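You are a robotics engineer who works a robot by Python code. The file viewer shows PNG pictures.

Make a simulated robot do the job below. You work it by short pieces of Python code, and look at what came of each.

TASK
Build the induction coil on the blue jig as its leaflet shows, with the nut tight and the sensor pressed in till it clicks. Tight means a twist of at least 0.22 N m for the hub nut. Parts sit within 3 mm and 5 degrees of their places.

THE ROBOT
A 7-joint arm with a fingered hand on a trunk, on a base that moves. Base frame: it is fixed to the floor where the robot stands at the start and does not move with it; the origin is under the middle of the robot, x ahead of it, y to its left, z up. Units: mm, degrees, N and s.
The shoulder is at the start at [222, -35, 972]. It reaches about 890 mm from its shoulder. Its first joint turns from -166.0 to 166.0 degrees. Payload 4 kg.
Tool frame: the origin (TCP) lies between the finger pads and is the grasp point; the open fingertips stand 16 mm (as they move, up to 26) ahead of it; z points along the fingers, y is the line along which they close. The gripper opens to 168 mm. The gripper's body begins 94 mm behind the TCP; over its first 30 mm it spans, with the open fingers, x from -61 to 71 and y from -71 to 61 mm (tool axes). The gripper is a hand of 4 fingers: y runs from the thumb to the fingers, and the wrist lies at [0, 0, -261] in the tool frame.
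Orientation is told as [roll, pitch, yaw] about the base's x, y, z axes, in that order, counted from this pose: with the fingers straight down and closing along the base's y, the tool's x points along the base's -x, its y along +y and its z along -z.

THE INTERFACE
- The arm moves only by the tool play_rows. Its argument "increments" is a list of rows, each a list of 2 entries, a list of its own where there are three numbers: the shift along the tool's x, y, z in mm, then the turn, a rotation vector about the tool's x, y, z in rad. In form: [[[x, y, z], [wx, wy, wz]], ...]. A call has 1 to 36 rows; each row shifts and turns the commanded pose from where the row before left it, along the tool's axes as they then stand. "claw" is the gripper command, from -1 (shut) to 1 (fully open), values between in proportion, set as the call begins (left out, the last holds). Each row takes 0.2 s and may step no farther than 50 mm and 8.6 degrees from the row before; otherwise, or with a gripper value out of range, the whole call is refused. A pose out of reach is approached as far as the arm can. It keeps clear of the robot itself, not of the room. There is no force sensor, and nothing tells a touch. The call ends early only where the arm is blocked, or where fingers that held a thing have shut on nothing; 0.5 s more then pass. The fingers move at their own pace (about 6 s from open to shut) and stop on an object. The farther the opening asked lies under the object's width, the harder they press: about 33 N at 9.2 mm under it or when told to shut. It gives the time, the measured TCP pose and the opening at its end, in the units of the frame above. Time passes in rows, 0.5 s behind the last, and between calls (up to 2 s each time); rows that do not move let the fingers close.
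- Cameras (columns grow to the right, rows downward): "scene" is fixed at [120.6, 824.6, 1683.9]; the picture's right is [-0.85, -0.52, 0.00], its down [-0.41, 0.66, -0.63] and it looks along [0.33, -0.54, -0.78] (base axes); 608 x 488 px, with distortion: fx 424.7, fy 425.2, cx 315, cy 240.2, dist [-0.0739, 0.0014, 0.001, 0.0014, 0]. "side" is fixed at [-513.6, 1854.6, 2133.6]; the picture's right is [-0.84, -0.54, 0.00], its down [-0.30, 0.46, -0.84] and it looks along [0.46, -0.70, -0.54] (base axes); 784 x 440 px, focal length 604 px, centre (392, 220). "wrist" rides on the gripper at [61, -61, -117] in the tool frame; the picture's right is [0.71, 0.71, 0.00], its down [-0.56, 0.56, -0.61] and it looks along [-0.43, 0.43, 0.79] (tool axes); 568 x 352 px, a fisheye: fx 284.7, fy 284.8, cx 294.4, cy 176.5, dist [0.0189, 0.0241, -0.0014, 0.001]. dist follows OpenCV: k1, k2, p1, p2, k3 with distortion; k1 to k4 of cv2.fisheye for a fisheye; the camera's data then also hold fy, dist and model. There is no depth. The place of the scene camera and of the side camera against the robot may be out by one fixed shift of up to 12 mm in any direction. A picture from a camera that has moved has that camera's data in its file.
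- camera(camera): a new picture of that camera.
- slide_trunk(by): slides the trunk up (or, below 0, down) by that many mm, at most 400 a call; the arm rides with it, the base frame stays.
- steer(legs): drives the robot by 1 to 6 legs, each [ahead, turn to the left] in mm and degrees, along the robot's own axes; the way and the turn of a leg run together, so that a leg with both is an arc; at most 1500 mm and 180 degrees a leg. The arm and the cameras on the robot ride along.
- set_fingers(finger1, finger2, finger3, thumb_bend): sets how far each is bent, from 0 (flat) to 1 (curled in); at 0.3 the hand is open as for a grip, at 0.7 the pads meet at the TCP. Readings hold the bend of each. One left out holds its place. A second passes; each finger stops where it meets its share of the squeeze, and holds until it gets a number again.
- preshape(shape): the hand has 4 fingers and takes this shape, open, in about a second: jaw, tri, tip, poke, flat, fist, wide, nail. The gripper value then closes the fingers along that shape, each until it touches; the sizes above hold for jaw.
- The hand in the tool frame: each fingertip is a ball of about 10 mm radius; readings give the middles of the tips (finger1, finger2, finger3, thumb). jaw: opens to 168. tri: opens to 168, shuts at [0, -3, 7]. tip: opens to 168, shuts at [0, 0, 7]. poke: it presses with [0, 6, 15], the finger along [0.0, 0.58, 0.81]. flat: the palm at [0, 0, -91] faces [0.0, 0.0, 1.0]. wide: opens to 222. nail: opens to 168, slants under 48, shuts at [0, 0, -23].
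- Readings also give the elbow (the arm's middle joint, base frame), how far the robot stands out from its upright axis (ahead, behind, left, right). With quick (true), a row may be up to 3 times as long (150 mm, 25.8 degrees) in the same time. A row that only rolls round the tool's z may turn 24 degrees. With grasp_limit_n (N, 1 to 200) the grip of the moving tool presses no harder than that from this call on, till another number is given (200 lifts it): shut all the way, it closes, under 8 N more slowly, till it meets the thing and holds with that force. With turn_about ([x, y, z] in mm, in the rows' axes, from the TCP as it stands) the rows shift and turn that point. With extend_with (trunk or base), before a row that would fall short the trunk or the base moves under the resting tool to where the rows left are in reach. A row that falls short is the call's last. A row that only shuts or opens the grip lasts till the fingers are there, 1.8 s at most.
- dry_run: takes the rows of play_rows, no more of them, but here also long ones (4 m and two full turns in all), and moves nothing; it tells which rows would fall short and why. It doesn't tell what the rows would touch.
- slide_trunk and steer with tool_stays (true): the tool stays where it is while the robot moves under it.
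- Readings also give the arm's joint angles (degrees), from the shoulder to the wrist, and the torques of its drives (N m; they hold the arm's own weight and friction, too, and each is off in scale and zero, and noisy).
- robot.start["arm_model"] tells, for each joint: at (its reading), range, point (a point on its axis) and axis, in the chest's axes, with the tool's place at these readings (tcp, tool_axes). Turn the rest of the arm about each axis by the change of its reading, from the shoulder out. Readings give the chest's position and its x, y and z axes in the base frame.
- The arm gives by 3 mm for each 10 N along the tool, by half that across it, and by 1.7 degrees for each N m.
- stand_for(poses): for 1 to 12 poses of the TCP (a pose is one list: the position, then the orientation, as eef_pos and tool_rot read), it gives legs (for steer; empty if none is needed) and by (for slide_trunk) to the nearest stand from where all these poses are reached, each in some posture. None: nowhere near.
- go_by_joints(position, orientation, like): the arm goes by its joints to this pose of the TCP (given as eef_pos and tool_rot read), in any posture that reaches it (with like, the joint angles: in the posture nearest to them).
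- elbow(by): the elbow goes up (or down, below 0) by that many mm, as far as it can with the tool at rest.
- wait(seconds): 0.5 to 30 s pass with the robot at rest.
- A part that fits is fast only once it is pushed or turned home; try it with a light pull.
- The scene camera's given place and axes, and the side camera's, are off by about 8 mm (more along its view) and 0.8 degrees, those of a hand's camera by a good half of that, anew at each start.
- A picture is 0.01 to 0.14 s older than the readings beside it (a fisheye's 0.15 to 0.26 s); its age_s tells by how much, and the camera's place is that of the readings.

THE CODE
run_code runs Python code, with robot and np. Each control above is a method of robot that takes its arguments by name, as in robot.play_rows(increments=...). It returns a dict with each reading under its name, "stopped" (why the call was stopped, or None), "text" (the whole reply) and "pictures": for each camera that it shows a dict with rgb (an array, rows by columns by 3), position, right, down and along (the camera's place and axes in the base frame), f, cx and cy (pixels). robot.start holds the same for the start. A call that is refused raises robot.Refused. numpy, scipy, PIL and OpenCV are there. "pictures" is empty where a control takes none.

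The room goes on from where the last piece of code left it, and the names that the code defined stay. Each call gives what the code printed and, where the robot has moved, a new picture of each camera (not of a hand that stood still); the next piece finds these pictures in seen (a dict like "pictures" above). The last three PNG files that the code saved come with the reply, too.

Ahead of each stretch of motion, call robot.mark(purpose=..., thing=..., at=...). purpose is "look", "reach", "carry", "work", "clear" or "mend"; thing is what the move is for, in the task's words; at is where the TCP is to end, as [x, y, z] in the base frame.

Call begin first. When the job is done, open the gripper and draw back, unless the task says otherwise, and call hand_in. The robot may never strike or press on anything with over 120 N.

Request:
begin()

```text
The code runs in /workdir/runs/start0.
time_s: 0.0
eef_pos: [371.4, -107.8, 1063.3]
tool_rot: [-0.1, 0.1, 0.0]
finger_gap: 168.1
shape: jaw
bend: [0.3, 0.3, 0.3, 0.3]
fingertips: [[93.8, -0.1, 7.6], [0.7, 93.2, 6.4], [-93.2, 0.4, 6.9], [0.0, -93.7, 6.5]]
joint angles: [12.1, 18.3, -34.7, 124.9, -9.2, 89.8, -111.2]
joint torques: [0.28, 0.29, -0.36, -9.28, -0.07, -0.09, -0.09]
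elbow: [119.1, 25.9, 1290.1]
trunk travel left (down, up): [-536.0, 54.0]
robot x, y, heading: [-2.9, 0.1, 0.0]
stands out: [476.0, 255.0, 267.0, 267.0]
chest position: [-0.4, -0.7, 1052.4]
chest axes: [[1.0, 0.0, 0.0], [0.0, 1.0, 0.0], [0.0, 0.0, 1.0]]
at 0 s; pictures: scene, wrist, side
```

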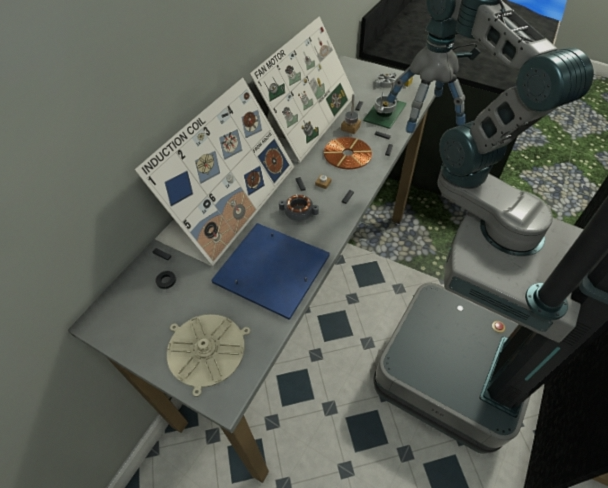

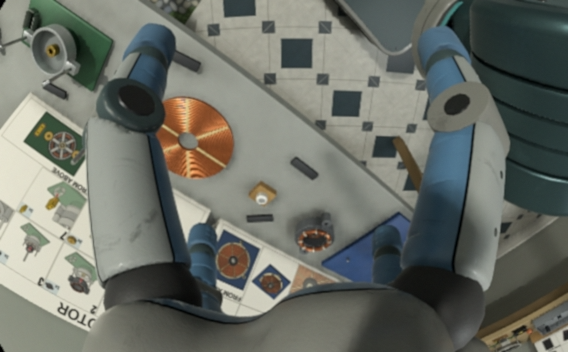

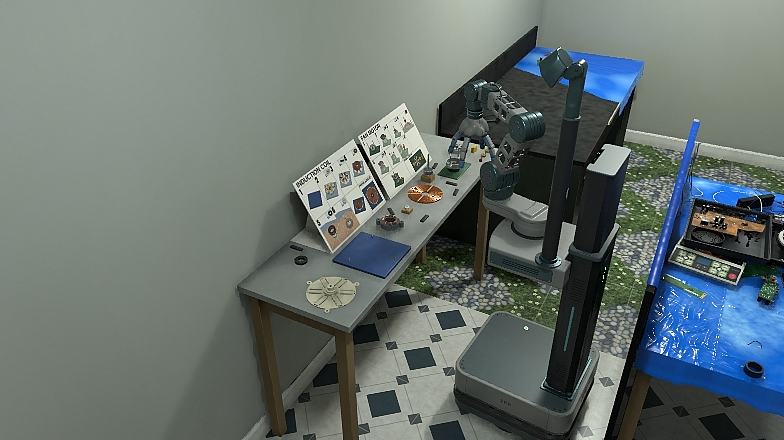

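```python
from PIL import Image
import cv2, json
print(robot.start.keys())
print(robot.start['arm_model'])
P=robot.start['pictures']
for k,v in P.items():
    print(k,{a:(b if a!='rgb' else b.shape) for a,b in v.items()})
def crop(p,box,s,name):
    im=Image.fromarray(np.asarray(p['rgb']).astype(np.uint8)).crop(box)
    im=im.resize((int(im.width*s),int(im.height*s)),Image.LANCZOS); im.save(name)
crop(P['scene'],(125,65,305,275),5,'a.png')
crop(P['scene'],(140,210,340,410),5,'b.png')
crop(P['scene'],(260,50,440,240),5,'c.png')
```

```text
dict_keys(['stopped', 'text', 'time_s', 'eef_pos', 'tool_rot', 'finger_gap', 'shape', 'bend', 'fingertips', 'joint angles', 'joint torques', 'elbow', 'trunk travel left (down, up)', 'robot x, y, heading', 'stands out', 'chest position', 'chest axes', 'pictures', 'arm_model'])
{'at': [12.09, 18.31, -34.74, 124.92, -9.22, 89.82, -111.18], 'range': [[-164.0, 164.0], [-135.0, 135.0], [-84.0, 118.0], [2.0, 147.0], [-84.0, 84.0], [-115.0, 115.0], [-172.0, 172.0]], 'point': [[60.0, 0.0, -159.7], [222.3, -34.8, -79.7], [222.3, -34.8, 0.1], [118.9, 25.9, 236.1], [301.4, -81.2, 271.4], [371.2, -108.3, 271.1], [371.3, -108.2, 201.1]], 'axis': [[0.0, 0.0, -1.0], [0.0, 0.0, -1.0], [0.506, 0.8625, 0.0], [0.506, 0.8625, 0.0], [-0.0026, 0.0016, -1.0], [0.3613, 0.9325, 0.0005], [0.0003, 0.0005, -1.0]], 'slides': [False, False, False, False, False, False, False], 'tcp': [371.3, -108.1, 10.4], 'tool_axes': [[-1.0, 0.0, -0.0003], [0.0, 1.0, 0.0005], [0.0003, 0.0005, -1.0]]}
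scene {'position': array([ 120.6,  824.6, 1683.9]), 'right': array([-0.8534, -0.5213,  0.    ]), 'down': array([-0.4058,  0.6643, -0.6277]), 'along': array([ 0.3272, -0.5356, -0.7785]), 'f': 424.7, 'cx': 315.0, 'cy': 240.2, 'fy': 425.2, 'dist': array([-0.0739,  0.0014,  0.001 ,  0.0014,  0.    ]), 'model': 'radial', 'age_s': 0.107, 'rgb': (488, 608, 3)}
wrist {'position': array([ 310.9, -168.3, 1179.1]), 'right': array([-0.7076,  0.7066,  0.    ]), 'down': array([0.5575, 0.5582, 0.6145]), 'along': array([ 0.4341,  0.4348, -0.7889]), 'f': 284.7, 'cx': 294.4, 'cy': 176.5, 'fy': 284.8, 'dist': array([ 0.0189,  0.0241, -0.0014,  0.001 ]), 'model': 'fisheye', 'age_s': 0.19, 'rgb': (352, 568, 3)}
side {'position': array([-513.6, 1854.6, 2133.6]), 'right': array([-0.8393, -0.5437,  0.    ]), 'down': array([-0.2954,  0.456 , -0.8396]), 'along': array([ 0.4564, -0.7046, -0.5433]), 'f': 604.4, 'cx': 392.0, 'cy': 220.0, 'age_s': 0.08, 'rgb': (440, 784, 3)}
at 0 s; pictures: a.png, b.png, c.png
```

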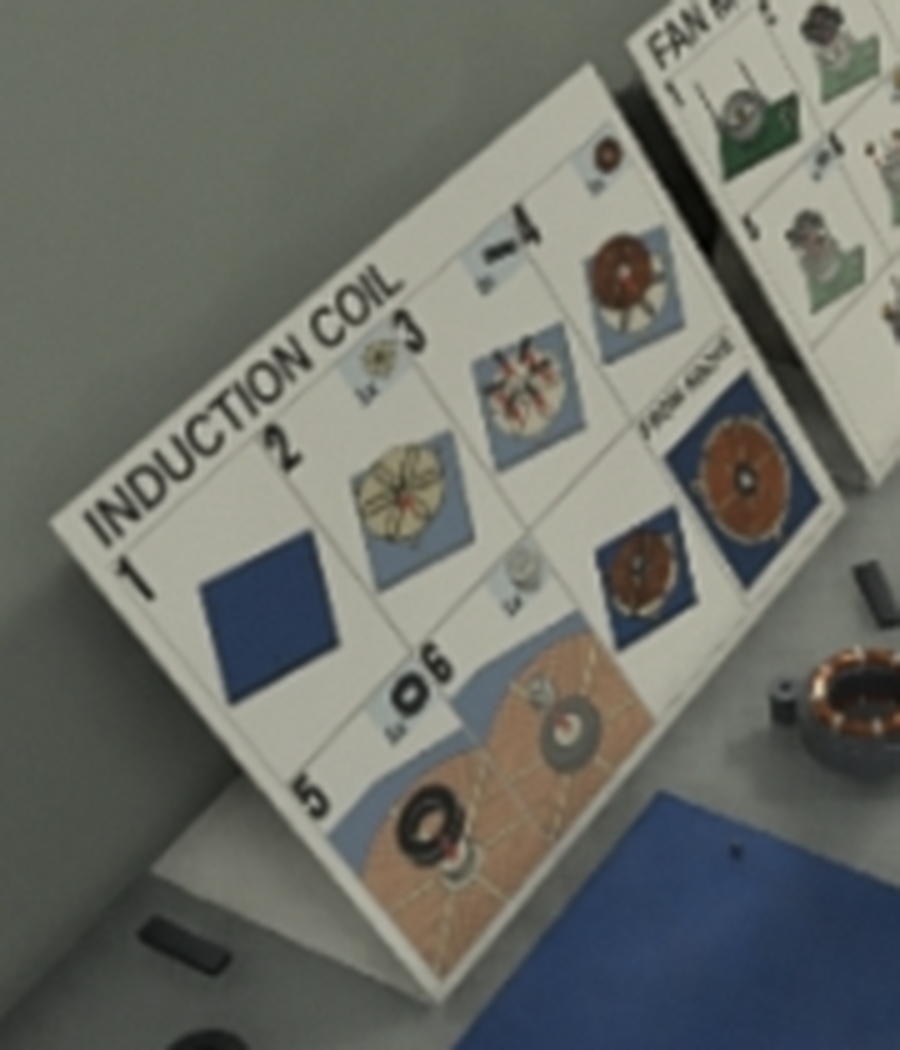

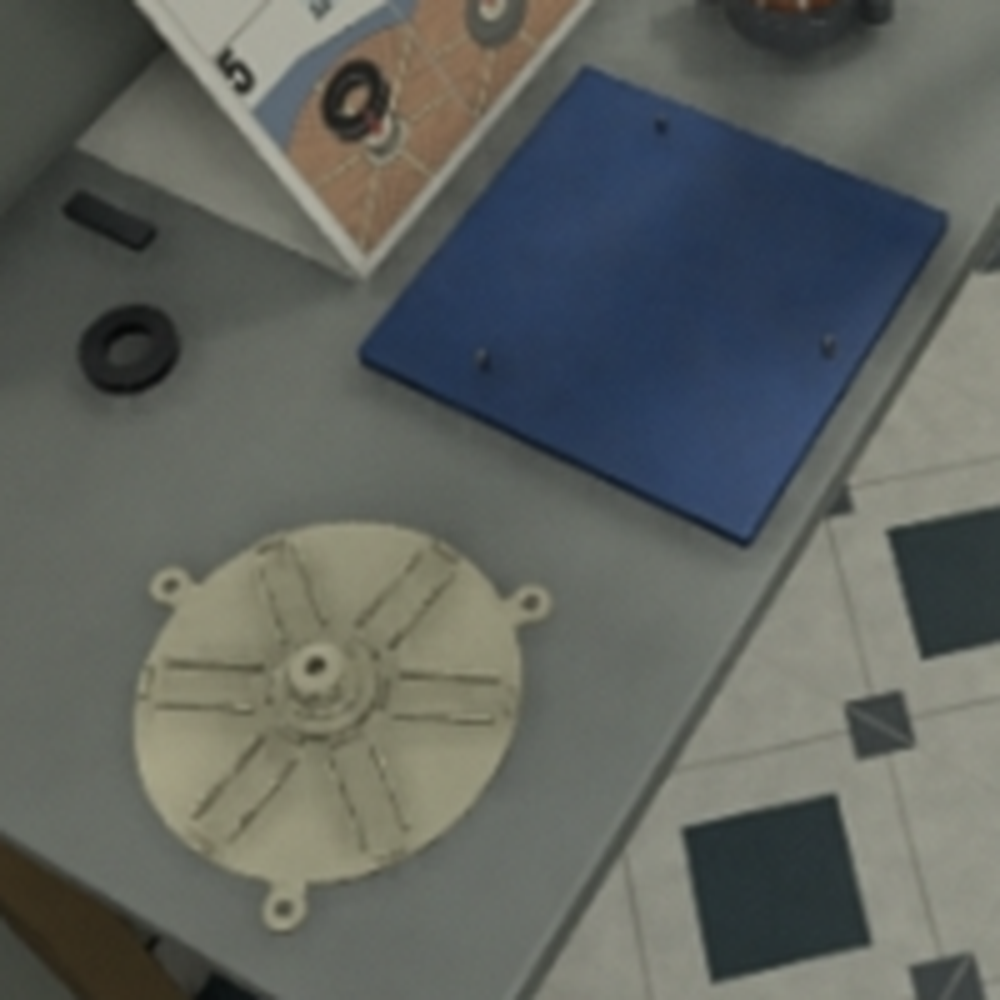

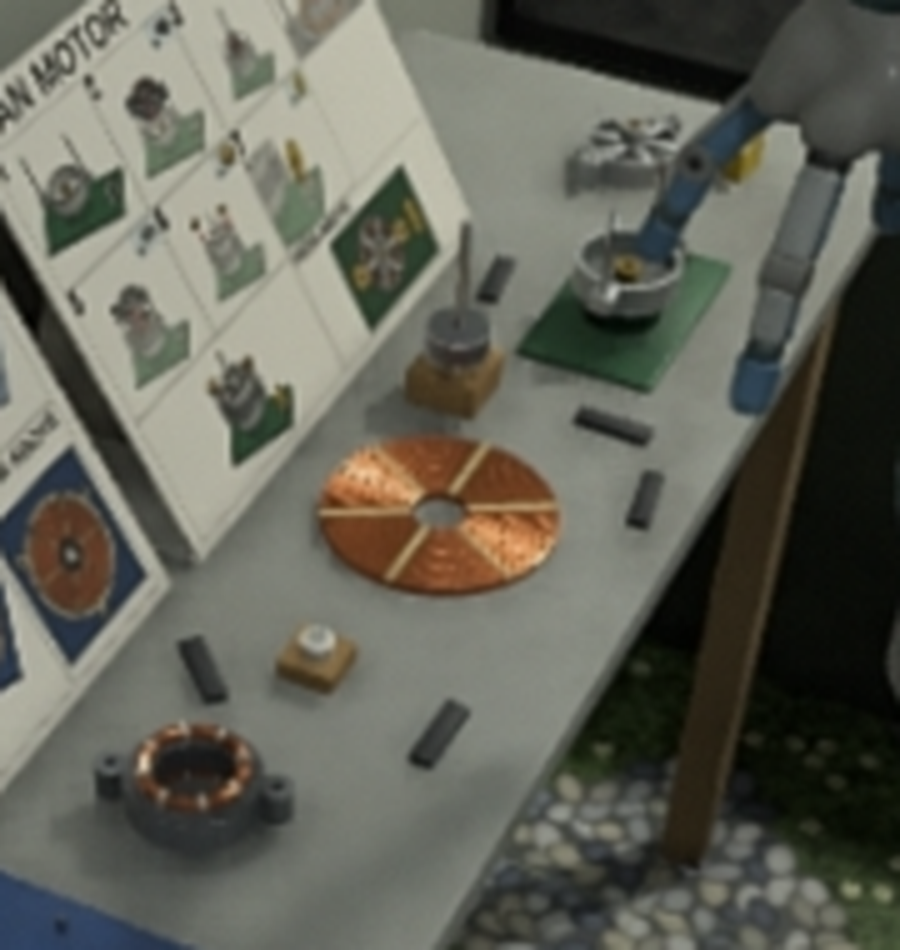

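```python
from scipy.spatial.transform import Rotation as Rot
from scipy.optimize import least_squares
from PIL import ImageDraw
def Kof(p): return np.array([[p['f'],0,p['cx']],[0,p.get('fy',p['f']),p['cy']],[0,0,1.]])
def Rof(p):
    R=np.array([p['right'],p['down'],p['along']],float)
    u,s,vt=np.linalg.svd(R); return u@vt
def proj(p,X):
    X=np.asarray(X,float); sh=X.shape[:-1]
    Xc=(X.reshape(-1,3)-p['position'])@Rof(p).T
    m=p.get('model')
    if m=='fisheye':
        r=np.hypot(Xc[:,0],Xc[:,1]); th=np.arctan2(r,Xc[:,2]); k=p['dist']
        td=th*(1+k[0]*th**2+k[1]*th**4+k[2]*th**6+k[3]*th**8)
        x=Xc[:,0]/np.maximum(r,1e-9)*td; y=Xc[:,1]/np.maximum(r,1e-9)*td
    else:
        x=Xc[:,0]/Xc[:,2]; y=Xc[:,1]/Xc[:,2]
        if m=='radial':
            k1,k2,p1,p2,k3=p['dist']; r2=x*x+y*y; c=1+k1*r2+k2*r2**2+k3*r2**3
            x,y=x*c+2*p1*x*y+p2*(r2+2*x*x), y*c+p1*(r2+2*y*y)+2*p2*x*y
    return np.stack([x*p['f']+p['cx'],y*p.get('fy',p['f'])+p['cy']],-1).reshape(*sh,2)
def ray(p,uv):
    uv=np.asarray(uv,float).reshape(-1,1,2); m=p.get('model')
    if m=='fisheye':
        xd=(uv[:,0,0]-p['cx'])/p['f']; yd=(uv[:,0,1]-p['cy'])/p['fy']; td=np.hypot(xd,yd); k=p['dist']; th=td.copy()
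        for _ in range(20):
            f=th*(1+k[0]*th**2+k[1]*th**4+k[2]*th**6+k[3]*th**8)-td
            th-=f/(1+3*k[0]*th**2+5*k[1]*th**4+7*k[2]*th**6+9*k[3]*th**8)
        s=np.sin(th)/np.maximum(td,1e-9); d=np.stack([xd*s,yd*s,np.cos(th)],-1)
    else:
        n=cv2.undistortPoints(uv,Kof(p),np.array(p['dist']) if m=='radial' else None)[:,0]
        d=np.c_[n,np.ones(len(n))]; d/=np.linalg.norm(d,axis=1)[:,None]
    return d@Rof(p)
def onz(p,uv,z):
    d=ray(p,uv); t=(z-p['position'][2])/d[:,2]
    return np.squeeze(p['position']+d*t[:,None])
def tri(obs):
    A=np.zeros((3,3)); b=np.zeros(3)
    for p,uv in obs:
        d=ray(p,uv)[0]; M=np.eye(3)-np.outer(d,d); A+=M; b+=M@p['position']
    X=np.linalg.solve(A,b)
    return X,[np.round(proj(p,X)-np.array(uv),1).tolist() for p,uv in obs]
def crop(p,box,s,name,pts=None,grid=10,gain=1.0,lines=None):
    a=np.asarray(p['rgb']).astype(float)
    if gain!=1: a=255*(a/255)**(1/gain)
    im=Image.fromarray(np.clip(a,0,255).astype(np.uint8)).crop(box)
    im=im.resize((int(im.width*s),int(im.height*s)),Image.BICUBIC)
    d=ImageDraw.Draw(im)
    f=lambda u,v:((u-box[0]+.5)*s,(v-box[1]+.5)*s)
    if grid:
        for u in range(-(-box[0]//grid)*grid,box[2],grid):
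            x=f(u,0)[0]; d.line([x,0,x,7],fill=(255,255,0)); d.text((x+2,7),str(u),fill=(255,255,0))
        for v in range(-(-box[1]//grid)*grid,box[3],grid):
            y=f(0,v)[1]; d.line([0,y,7,y],fill=(255,255,0)); d.text((9,y-5),str(v),fill=(255,255,0))
        for u in range(-(-box[0]//grid)*grid,box[2],grid):
            for v in range(-(-box[1]//grid)*grid,box[3],grid):
                x,y=f(u,v); d.ellipse([x-.8,y-.8,x+.8,y+.8],fill=(255,255,0))
    if pts is not None:
        for q in np.asarray(pts).reshape(-1,2):
            x,y=f(*q); d.ellipse([x-1.5,y-1.5,x+1.5,y+1.5],fill=(255,0,0))
    if lines is not None:
        for L in lines: d.line([f(*q) for q in L],fill=(255,0,255),width=1)
    if name: im.save(name)
    return im
S0,W0,D0=P['scene'],P['wrist'],P['side']
crop(W0,(0,0,290,200),4,'a.png',grid=20)
crop(W0,(180,130,430,320),5,'b.png',grid=20)
crop(D0,(280,130,500,325),5,'c.png',grid=20)
```

```text
at 0 s; pictures: a.png, b.png, c.png
```

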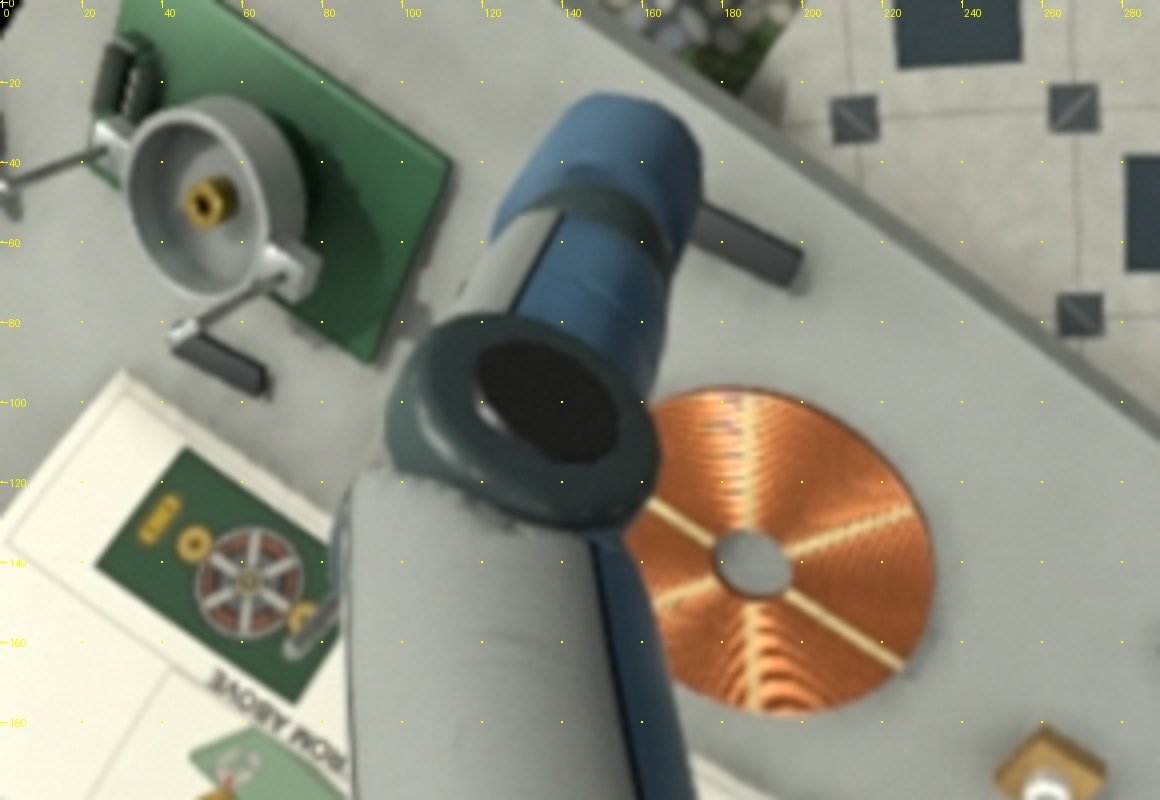

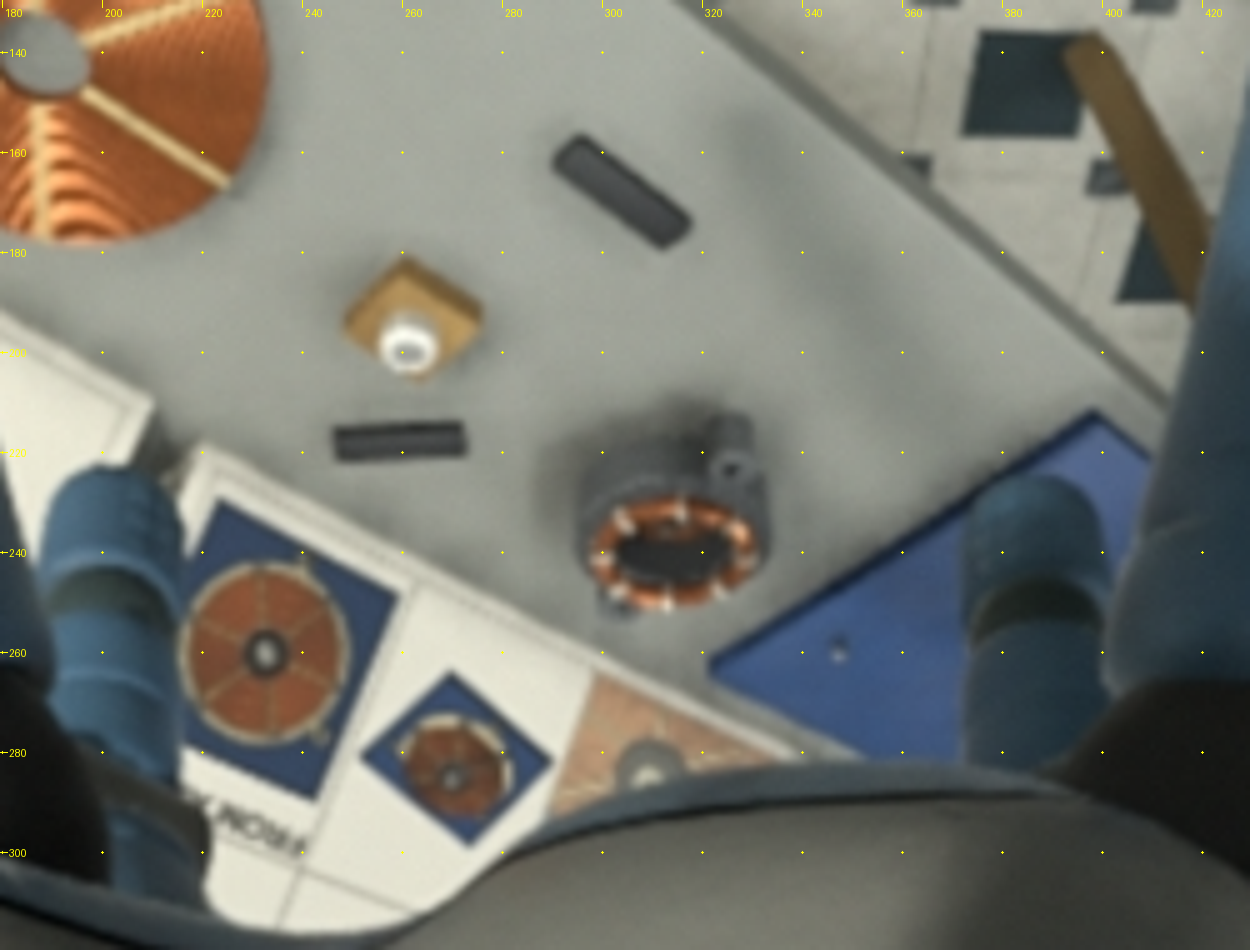

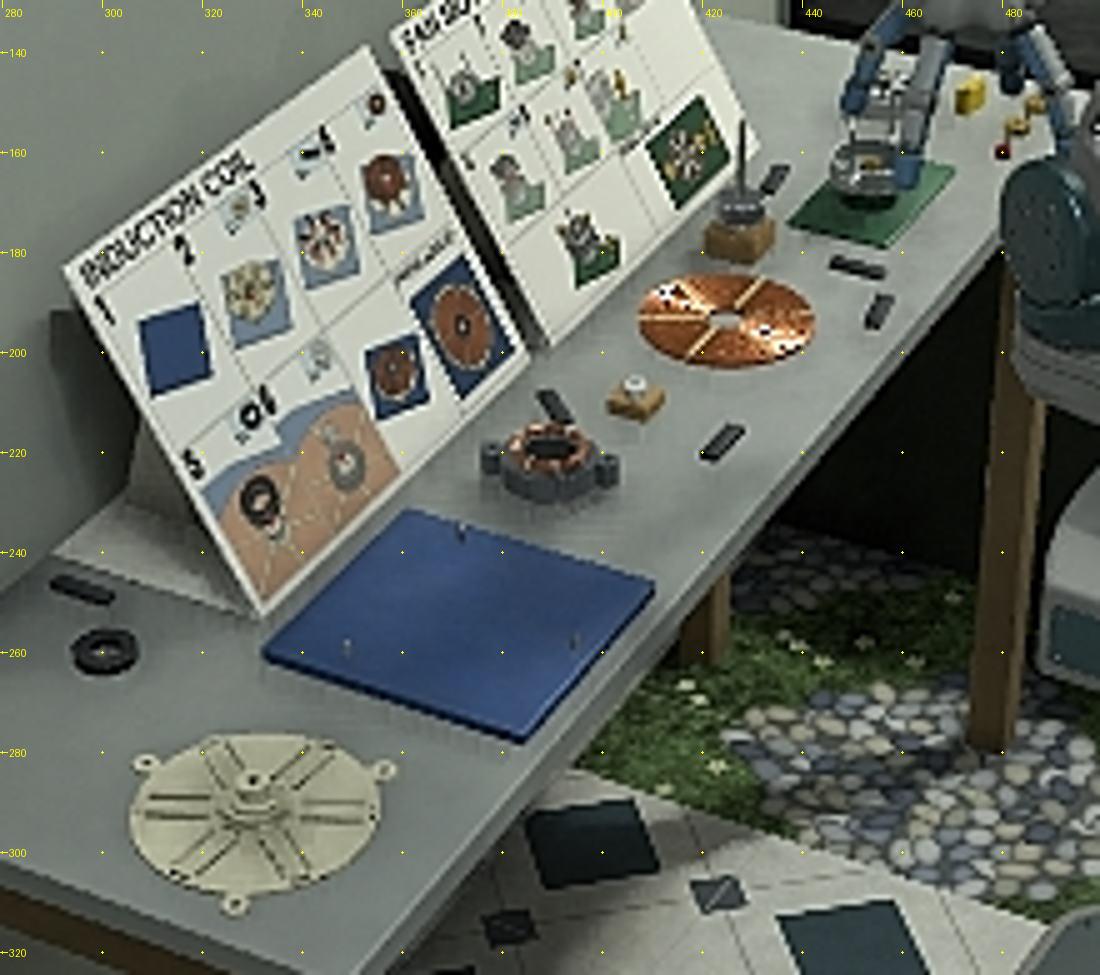

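```python
def uc(box,s,x,y): return (box[0]+x/s-.5, box[1]+y/s-.5)
sb=lambda x,y:uc((140,210),5,x,y); sc=lambda x,y:uc((260,50),5,x,y)
wa=lambda x,y:uc((0,0),4,x,y); wb=lambda x,y:uc((180,130),5,x,y); dc=lambda x,y:uc((280,130),5,x,y)
F={'coil':(sc(438,511),wa(753,563),dc(726,319)),
'barB':(sc(439,733),wb(622,192),dc(723,441)),
'barC':(sc(203,668),wb(400,442),dc(555,406)),
'sensor':(sc(317,637),wb(409,351),dc(635,383)),
'jigNR':(sb(946,214),wb(1094,415),dc(655,581)),
'jigFR':(sb(586,68),wb(709,668),dc(408,508)),
'pinR':(sb(661,124),wb(840,650),dc(462,533)),
'greenNL':(sc(650,386),wa(450,165),dc(886,244)),
'greenFL':(sc(520,349),wa(371,360),dc(789,221)),
}
for k,(a,b,c) in F.items():
    X,e=tri([(S0,a),(W0,b),(D0,c)]); print(k,X.round(1),e, tri([(S0,a),(W0,b)])[0].round(1))
```

```text
coil [ 592.9 -133.4  804.6] [[-1.9, 2.0], [-2.5, 2.9], [2.3, -0.3]] [ 584.3 -134.1  812.2]
barB [497.9  37.5 803.9] [[-1.8, 1.4], [-1.5, 1.7], [2.0, -0.4]] [492.8  34.5 808.7]
barC [643.7  64.  802. ] [[-1.8, 2.1], [-2.0, 1.8], [2.0, -0.4]] [636.7  60.8 807.5]
sensor [589.1  24.6 822.4] [[-2.1, 2.0], [-2.1, 2.1], [2.2, -0.4]] [581.9  21.3 828.2]
jigNR [439.2 242.4 807.4] [[-1.5, 1.1], [-1.3, 1.3], [1.8, -0.2]] [435.8 239.1 809.7]
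jigFR [656.9 259.7 804.9] [[-1.2, 2.1], [-1.8, 1.5], [1.6, -0.3]] [652.  256.1 808.4]
pinR [594.  277.3 816.2] [[-1.5, 1.7], [-1.0, 0.5], [1.4, -0.7]] [590.1 273.6 820.2]
greenNL [ 530.1 -314.5  813.8] [[-2.0, 1.7], [-2.5, 4.2], [2.6, -0.3]] [ 520.3 -311.1  823.6]
greenFL [ 628.1 -312.7  807.3] [[-2.2, 1.8], [-3.1, 3.9], [2.7, 0.0]] [ 615.9 -308.9  816.7]
at 0 s; pictures: none, as the robot has not moved
```

```python
def ortho(p,xr,yr,z,s,name=None,grid=50,gain=1.0,pts=None,lines=None):
    # image: up=+x, left=+y
    xs=np.arange(xr[1],xr[0],-1/s); ys=np.arange(yr[1],yr[0],-1/s)
    X,Y=np.meshgrid(xs,ys,indexing='ij')
    uv=proj(p,np.stack([X,Y,np.full_like(X,z)],-1)).astype(np.float32)
    a=cv2.remap(np.asarray(p['rgb']).astype(np.uint8),uv[...,0],uv[...,1],cv2.INTER_CUBIC).astype(float)
    if gain!=1: a=255*(a/255)**(1/gain)
    im=Image.fromarray(a.astype(np.uint8)); d=ImageDraw.Draw(im)
    f=lambda x,y:((yr[1]-y)*s,(xr[1]-x)*s)
    if grid:
        gx=range(int(np.ceil(xr[0]/grid))*grid,int(xr[1])+1,grid); gy=range(int(np.ceil(yr[0]/grid))*grid,int(yr[1])+1,grid)
        for x in gx:
            d.text((2,f(x,0)[1]-5),str(x),fill=(255,255,0))
            for y in gy:
                u,v=f(x,y); d.ellipse([u-1,v-1,u+1,v+1],fill=(255,255,0))
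        for y in gy: d.text((f(0,y)[0]-8,2),str(y),fill=(255,255,0))
    if pts is not None:
        for q in pts:
            u,v=f(q[0],q[1]); d.ellipse([u-1.5,v-1.5,u+1.5,v+1.5],fill=(255,0,0))
    if lines is not None:
        for L in lines: d.line([f(q[0],q[1]) for q in L],fill=(255,0,255),width=1)
    if name: im.save(name)
    return im
ortho(S0,(380,900),(150,850),802,1.8,'a.png',gain=1.3)
ortho(S0,(380,900),(-550,150),802,1.8,'b.png',gain=1.3)
sa=lambda x,y:uc((125,65),5,x,y)
src=np.float32([sa(50,522),sa(590,62),sa(845,508),sa(437,1000)])
H=cv2.getPerspectiveTransform(src,np.float32([[0,0],[1300,0],[1300,900],[0,900]]))
Image.fromarray(cv2.warpPerspective(S0['rgb'].astype(np.uint8),H,(1300,900),flags=cv2.INTER_CUBIC)).save('c.png')
for n,a,b in [('TL',sa(50,522),dc(62,268)),('TR',sa(590,62),dc(366,45)),('BR',sa(845,508),dc(528,358)),('BL',sa(437,1000),dc(262,615))]:
    print(n,tri([(S0,a),(D0,b)]))
```

```text
TL (array([ 864.67964263,  412.4890265 , 1029.96001448]), [[0.5, 0.4], [-0.3, -0.3]])
TR (array([ 970.08401171, -116.92141177,  971.76727619]), [[-0.7, -0.6], [0.5, 0.4]])
BR (array([729.5305314 , -23.95095132, 772.8384185 ]), [[-2.5, -0.2], [1.8, 0.2]])
BL (array([691.10941725, 413.51149645, 779.01375037]), [[-0.5, -0.2], [0.3, 0.1]])
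at 0 s; pictures: a.png, b.png, c.png
```

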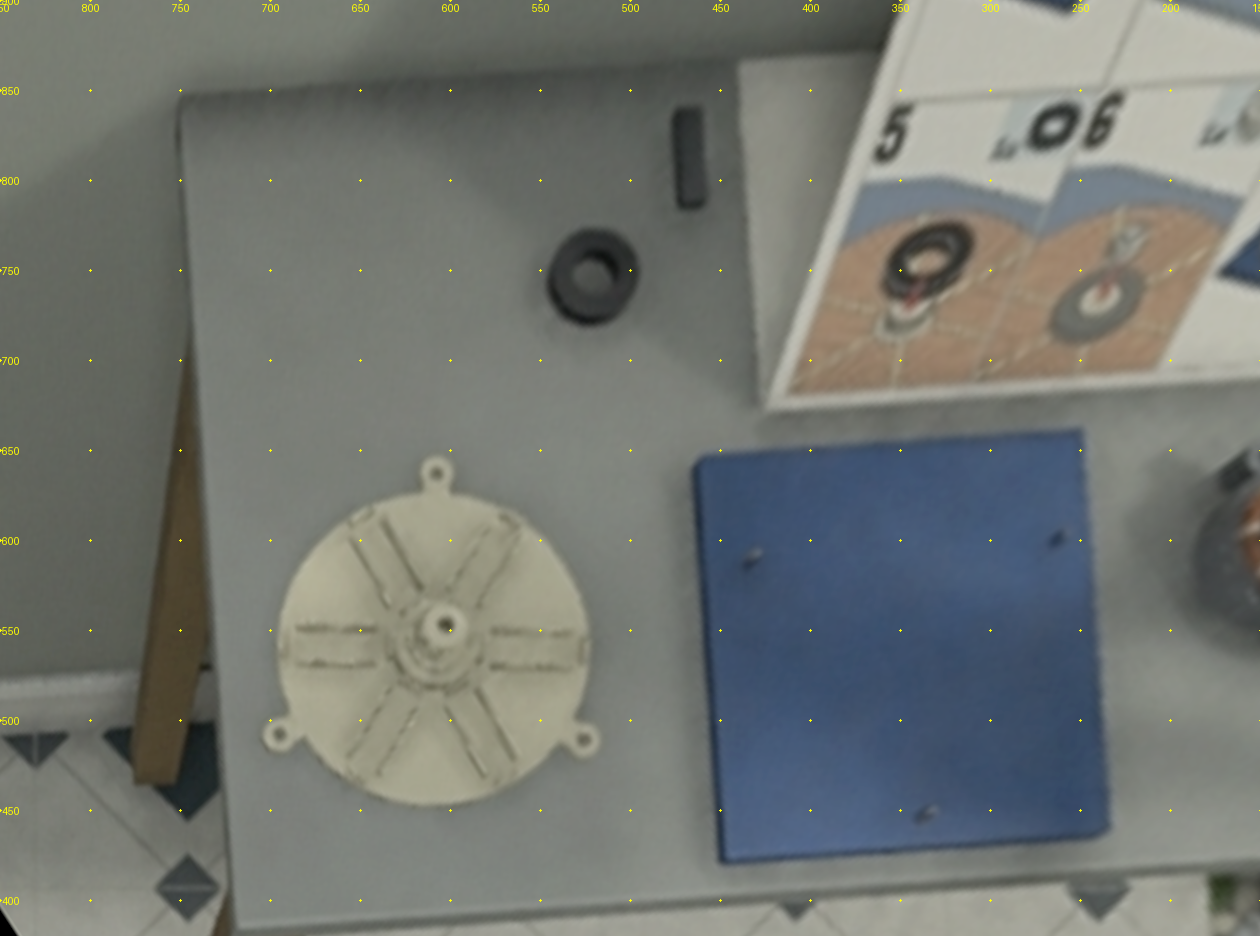

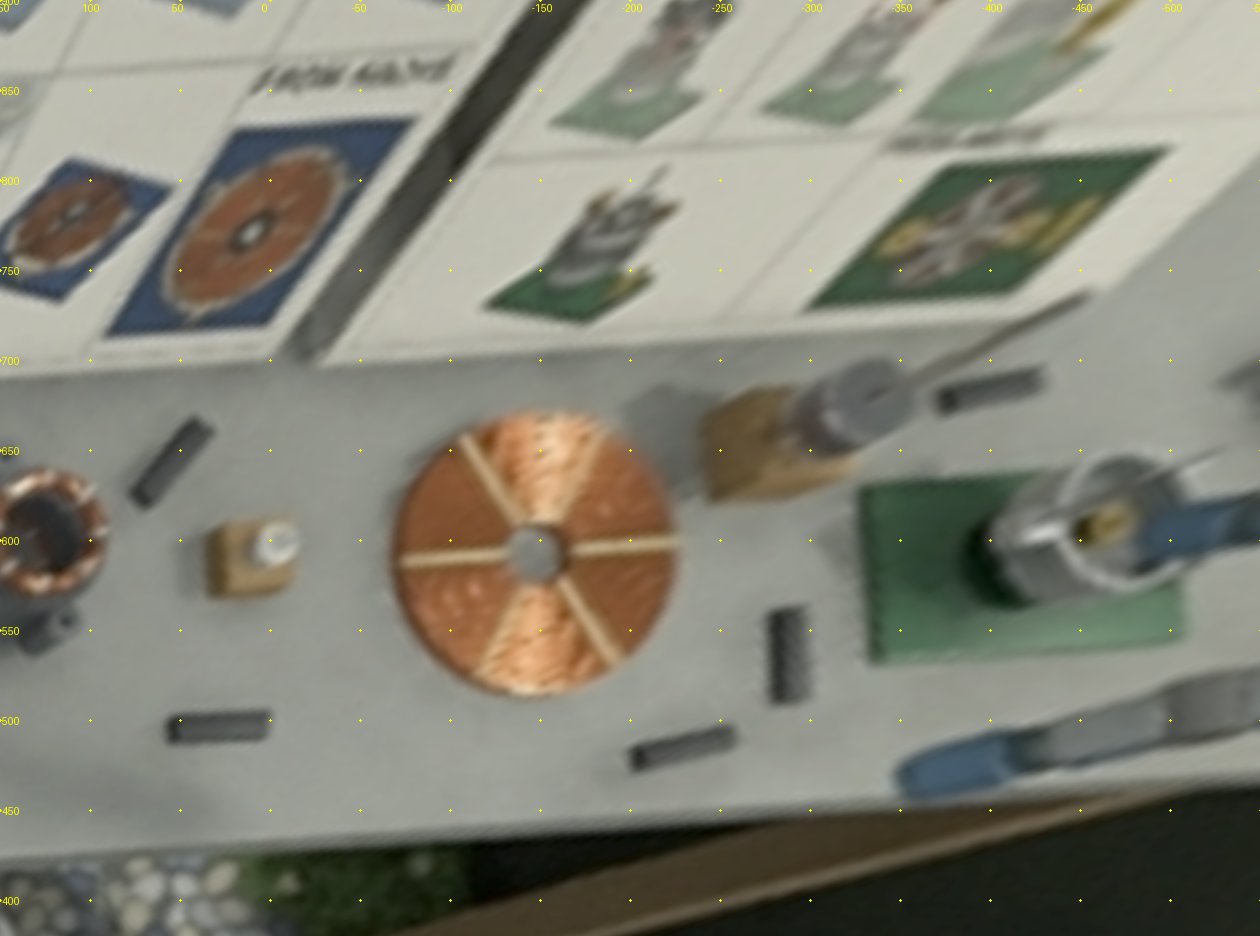

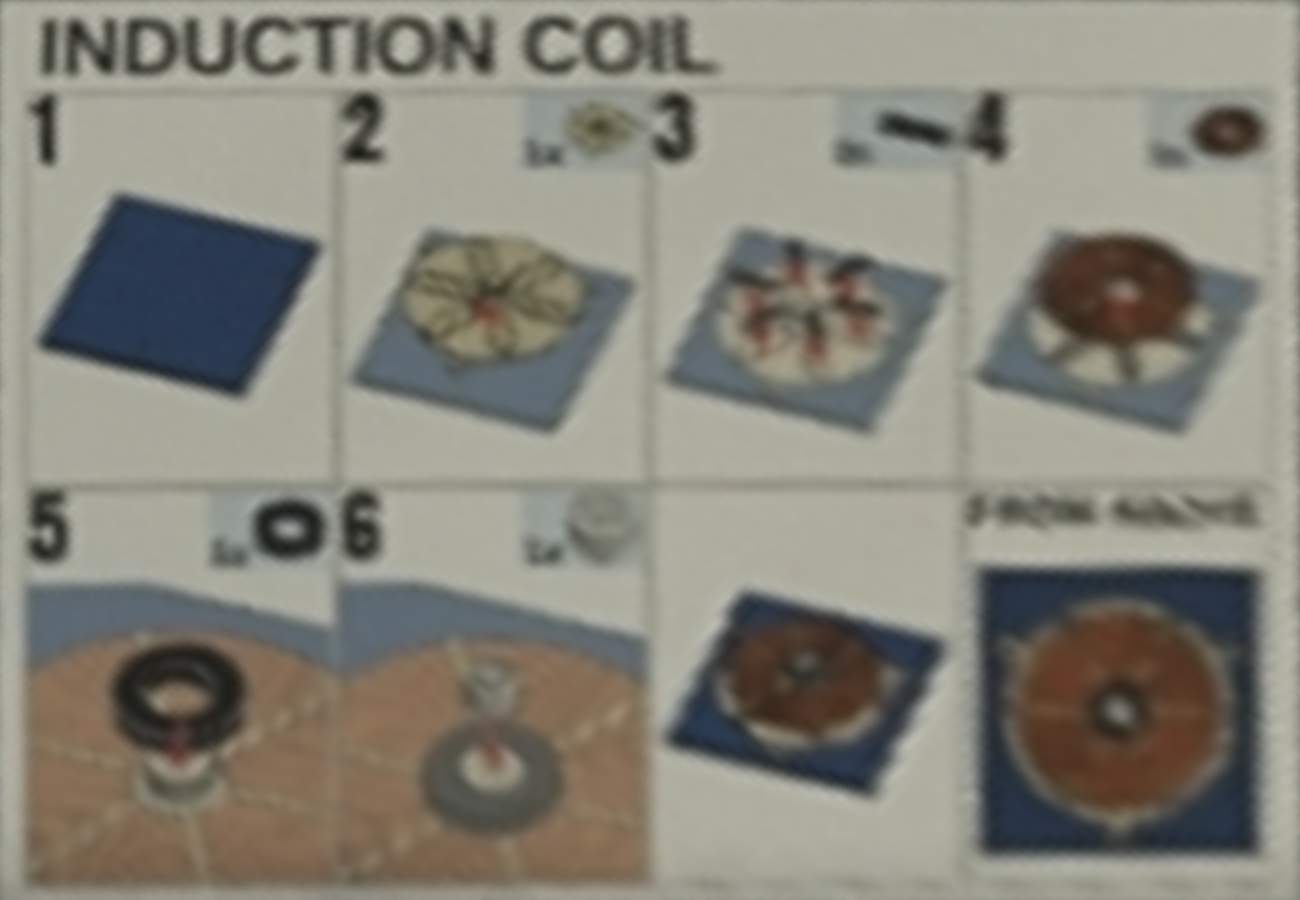

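```python
crop(S0,(360,150,608,470),3.5,'a.png',grid=20,gain=1.4)
crop(D0,(440,60,660,440),3,'b.png',grid=20,gain=1.4)
crop(S0,(370,0,520,150),7,'c.png',grid=20,gain=1.4)
print(onz(S0,[(110,487),(160,420),(125,487),(168,425)],0))
print(onz(D0,[(258,440),(338,352),(356,438),(285,434),(479,280),(422,263),(612,440),(635,375)],0))
print(robot.stand_for(poses=[[540,609,830,0,0,0],[545,346,830,0,0,0],[812,467,815,0,0,0],[683,-400,815,0,0,0],[746,520,815,0,0,0]]))
```

```text
[[ 865.51507325 1016.68155567    0.        ]
 [ 875.86236102  740.06030799    0.        ]
 [ 819.55826584  985.89131219    0.        ]
 [ 836.43854803  737.10590315    0.        ]]
[[ 831.04087761  803.73632928    0.        ]
 [ 857.3306397   220.72890832    0.        ]
 [ 494.76092115  574.18468226    0.        ]
 [ 756.64768032  720.17713432    0.        ]
 [ 529.28932643 -656.836148      0.        ]
 [ 879.57354133 -619.14206152    0.        ]
 [-404.48563294    3.37099368    0.        ]
 [-391.98033727 -413.0752668     0.        ]]
{'stopped': None, 'text': 'legs: [[0.0, 26.6], [167.7, 0.0], [0.0, -11.6]]\nby: 0.0', 'legs': [[0.0, 26.6], [167.7, 0.0], [0.0, -11.6]], 'by': 0.0, 'pictures': {}}
at 0 s; pictures: scene, wrist, side, a.png, b.png, c.png
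```

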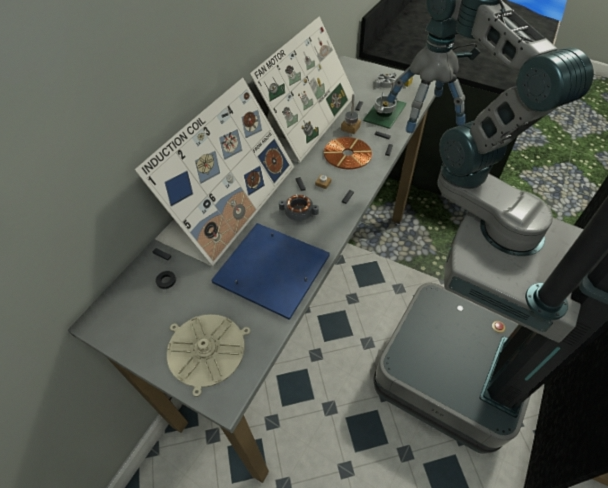

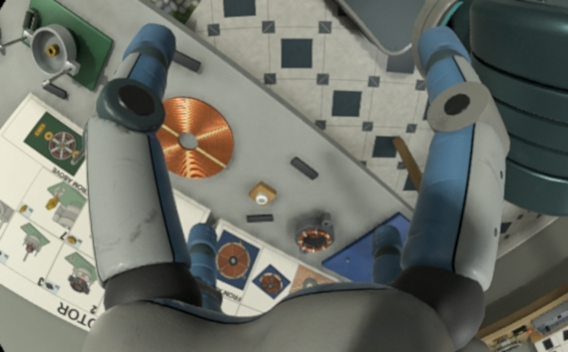

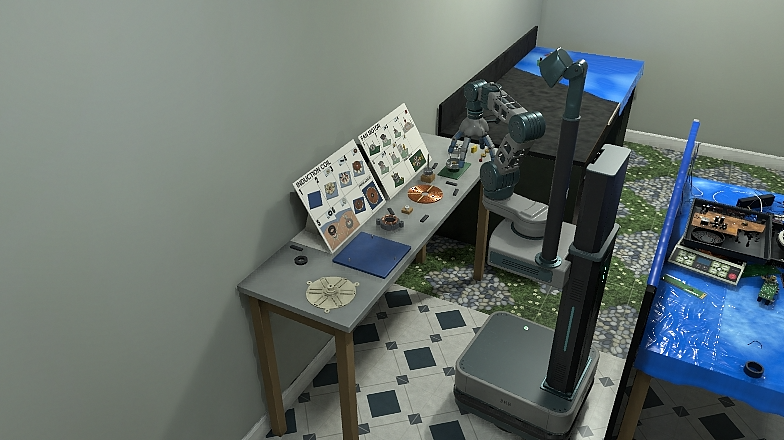

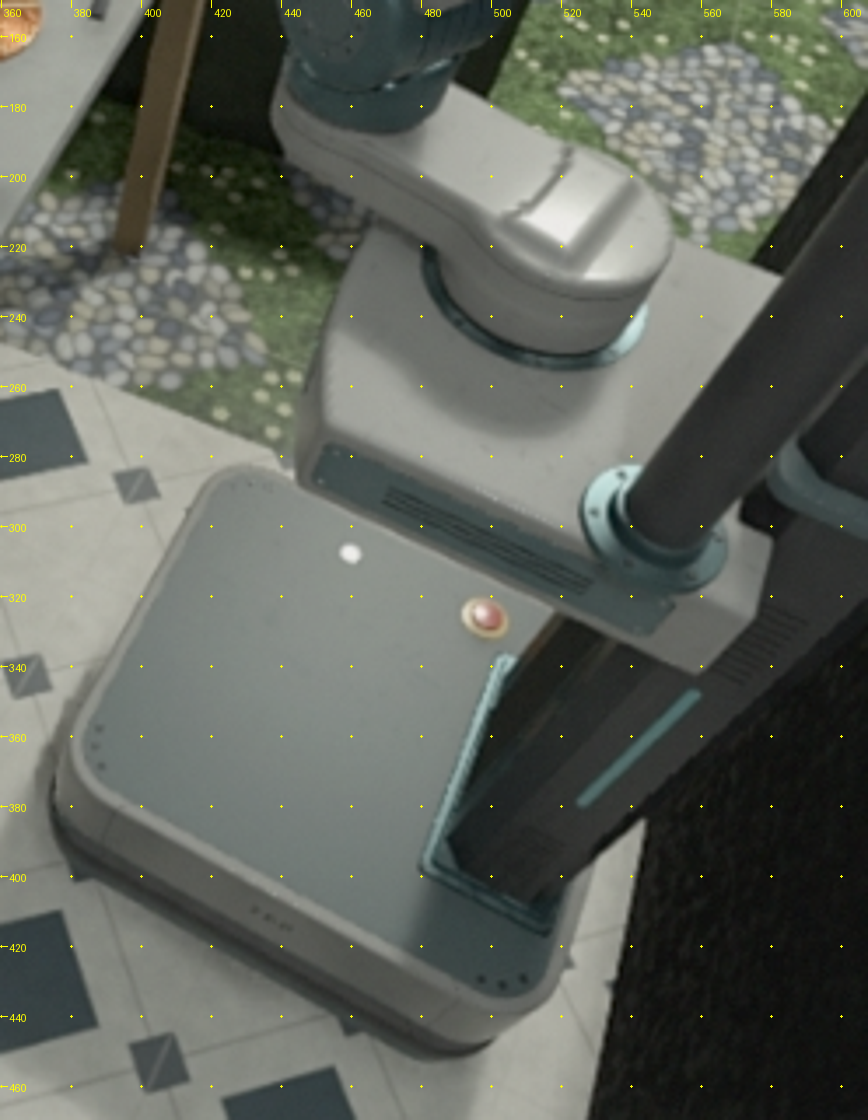

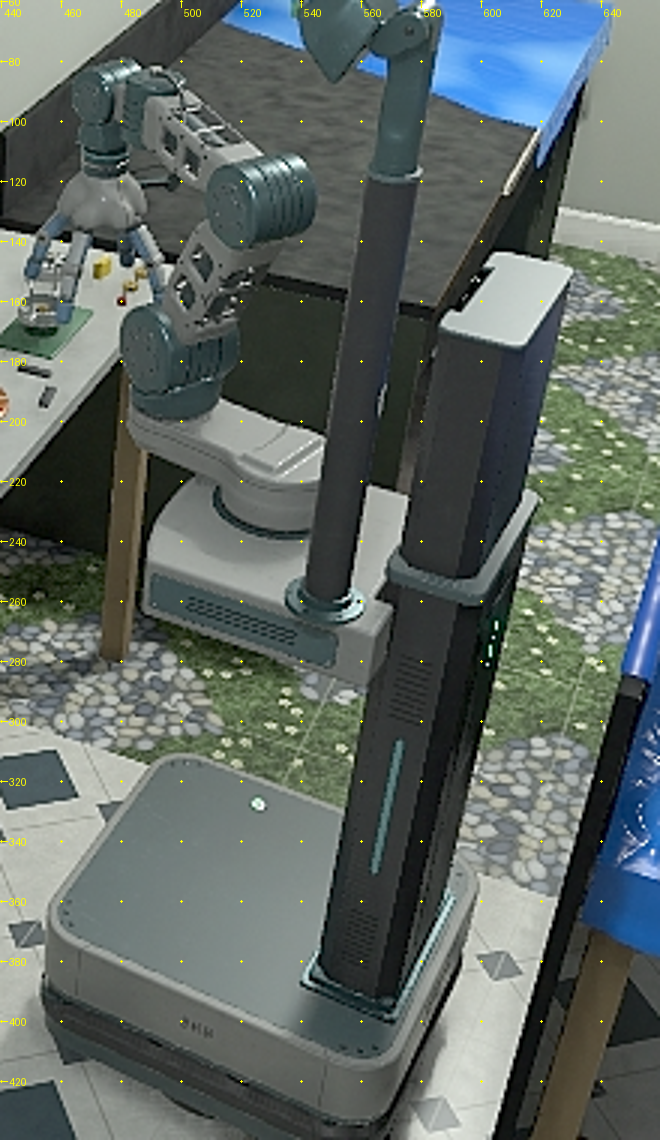

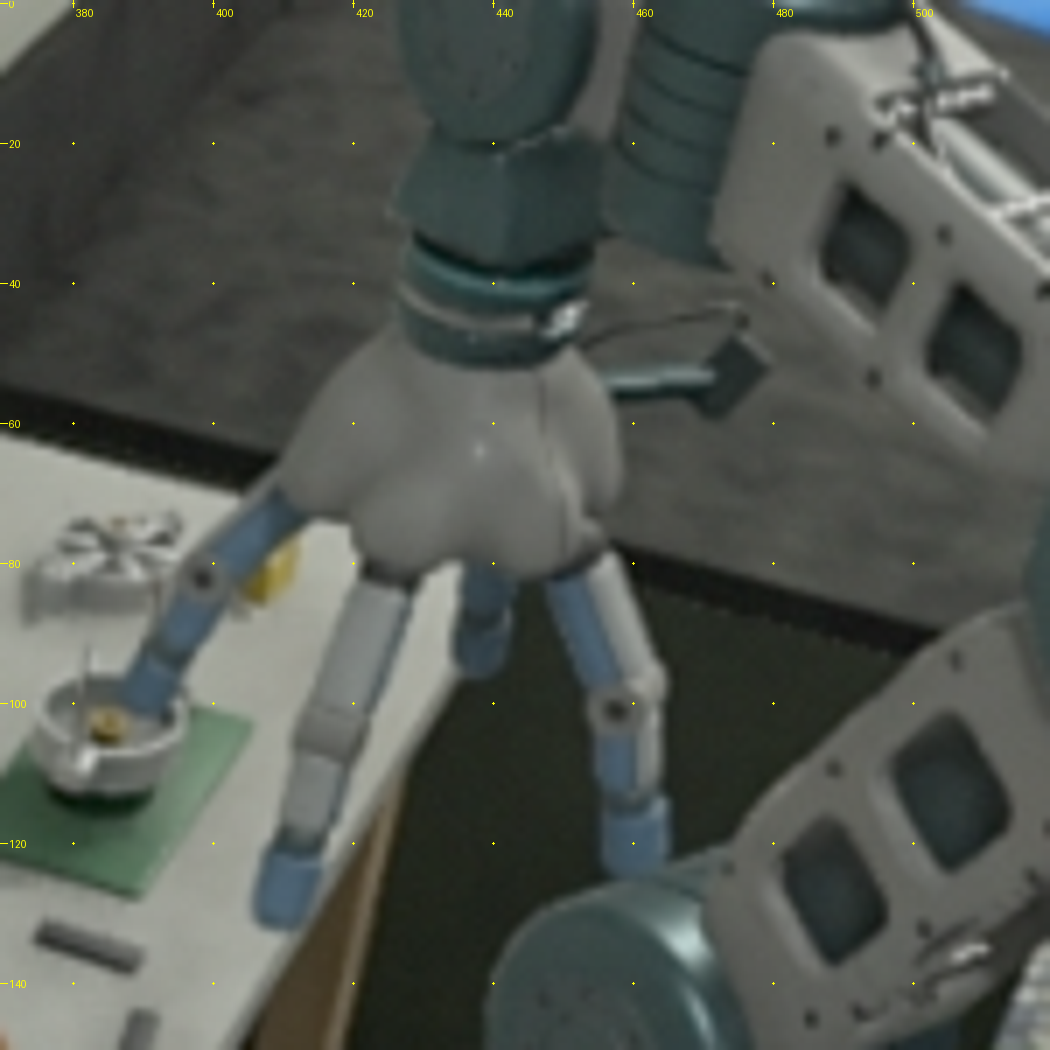

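```python
s2=lambda x,y:uc((360,150),3.5,x,y); d2=lambda x,y:uc((440,60),3,x,y)
print(tri([(S0,s2(325,443)),(D0,d2(153,573))]))
print(tri([(S0,s2(312,478)),(D0,d2(152,605))]))
print(tri([(S0,s2(650,635)),(D0,d2(333,670))]))
print(tri([(S0,s2(350,553)),(D0,d2(258,804))]))
print(onz(S0,[s2(318,420),s2(325,330),s2(365,230)],815))
print(onz(S0,[s2(75,740),s2(205,480)],260))
R0=np.diag([-1.,1,-1])
def RM(rpy): return Rot.from_euler('xyz',rpy,degrees=True).as_matrix()@R0
def RPY(R): return Rot.from_matrix(R@R0).as_euler('xyz',degrees=True)
st=robot.start
Rt=RM(st['tool_rot']); print(Rt.T@(W0['position']-st['eef_pos']), (Rof(W0)@Rt).round(4))
r=robot.camera(camera='wrist'); print(r['text']); print(r.keys())
print(np.abs(r['pictures']['wrist']['rgb'].astype(float)-W0['rgb']).mean())
r=robot.camera(camera='scene');print(np.abs(r['pictures']['scene']['rgb'].astype(float)-S0['rgb']).mean())
```

```text
(array([137.43905743, 200.59047941, 879.44056545]), [[-1.6, 0.7], [1.0, -0.5]])
(array([136.45594707, 193.57653766, 828.51833377]), [[-1.8, 0.7], [1.1, -0.5]])
(array([-92.73538843, 201.46709329, 836.54605597]), [[-2.5, 1.3], [1.4, -1.0]])
(array([  73.78150248, -154.16751261,  266.05461829]), [[-0.9, 0.3], [0.7, -0.3]])
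[[147.39934984 130.25906173 815.        ]
 [171.6192183   48.80768565 815.        ]
 [179.11684398 -65.42428414 815.        ]]
[[ 236.52526021  189.5580118   260.        ]
 [ 246.28373629 -166.61494095  260.        ]]
[  60.70201688  -60.70183228 -115.58846268] [[ 0.7076  0.7066 -0.    ]
 [-0.5564  0.5572 -0.6164]
 [-0.4355  0.4362  0.7874]]
taken
dict_keys(['stopped', 'text', 'taken', 'pictures'])
4.189505641805377
0.8018642597785447
at 0 s; pictures: none, as the robot has not moved
```

```python
LOG=[]; PICS={}
cur=dict(robot.start)
def show(r,full=False):
    ks=['time_s','eef_pos','tool_rot','finger_gap','bend','fingertips','joint angles','joint torques']+(['robot x, y, heading','chest position','trunk travel left (down, up)','elbow'] if full else [])
    print({k:(np.round(r[k],2).tolist() if k in r else None) for k in ks},'STOP:',r['stopped'])
def upd(r):
    global cur
    cur=r; LOG.append({k:v for k,v in r.items() if k not in('pictures',)}); return r
def snap(name,n=4):
    out={}
    for c in ('wrist','scene','side'):
        ps=[robot.camera(camera=c)['pictures'][c] for _ in range(n)]
        p=dict(ps[-1]); p['rgb']=np.mean([q['rgb'].astype(float) for q in ps],0); out[c]=p
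    out['st']={k:v for k,v in cur.items() if k!='pictures'}
    PICS[name]=out; return out
snap('p0',8)
robot.mark(purpose='reach',thing='coil carrier',at=[540,609,828])
r=upd(robot.steer(legs=[[100,36],[105,-20]])); print(r['text'])
snap('p1',8)
```

```text
time_s: 3.4
eef_pos: [574.9, 75.4, 1061.6]
tool_rot: [0.0, 0.1, 15.9]
finger_gap: 168.1
shape: jaw
bend: [0.3, 0.3, 0.3, 0.3]
fingertips: [[93.8, -0.1, 7.6], [0.7, 93.2, 6.4], [-93.2, 0.4, 6.9], [0.0, -93.7, 6.5]]
joint angles: [12.1, 18.2, -34.8, 124.9, -9.3, 89.9, -111.1]
joint torques: [0.45, -0.22, -0.48, -9.47, 0.02, 0.03, -0.09]
elbow: [298.6, 135.6, 1286.7]
trunk travel left (down, up): [-536.0, 54.0]
robot x, y, heading: [186.4, 79.6, 15.9]
stands out: [476.0, 255.0, 267.0, 267.0]
chest position: [188.6, 75.8, 1052.3]
chest axes: [[0.9619, 0.2735, -0.0003], [-0.2735, 0.9619, 0.0], [0.0003, 0.0001, 1.0]]
at 3 s; pictures: scene, wrist, side
```

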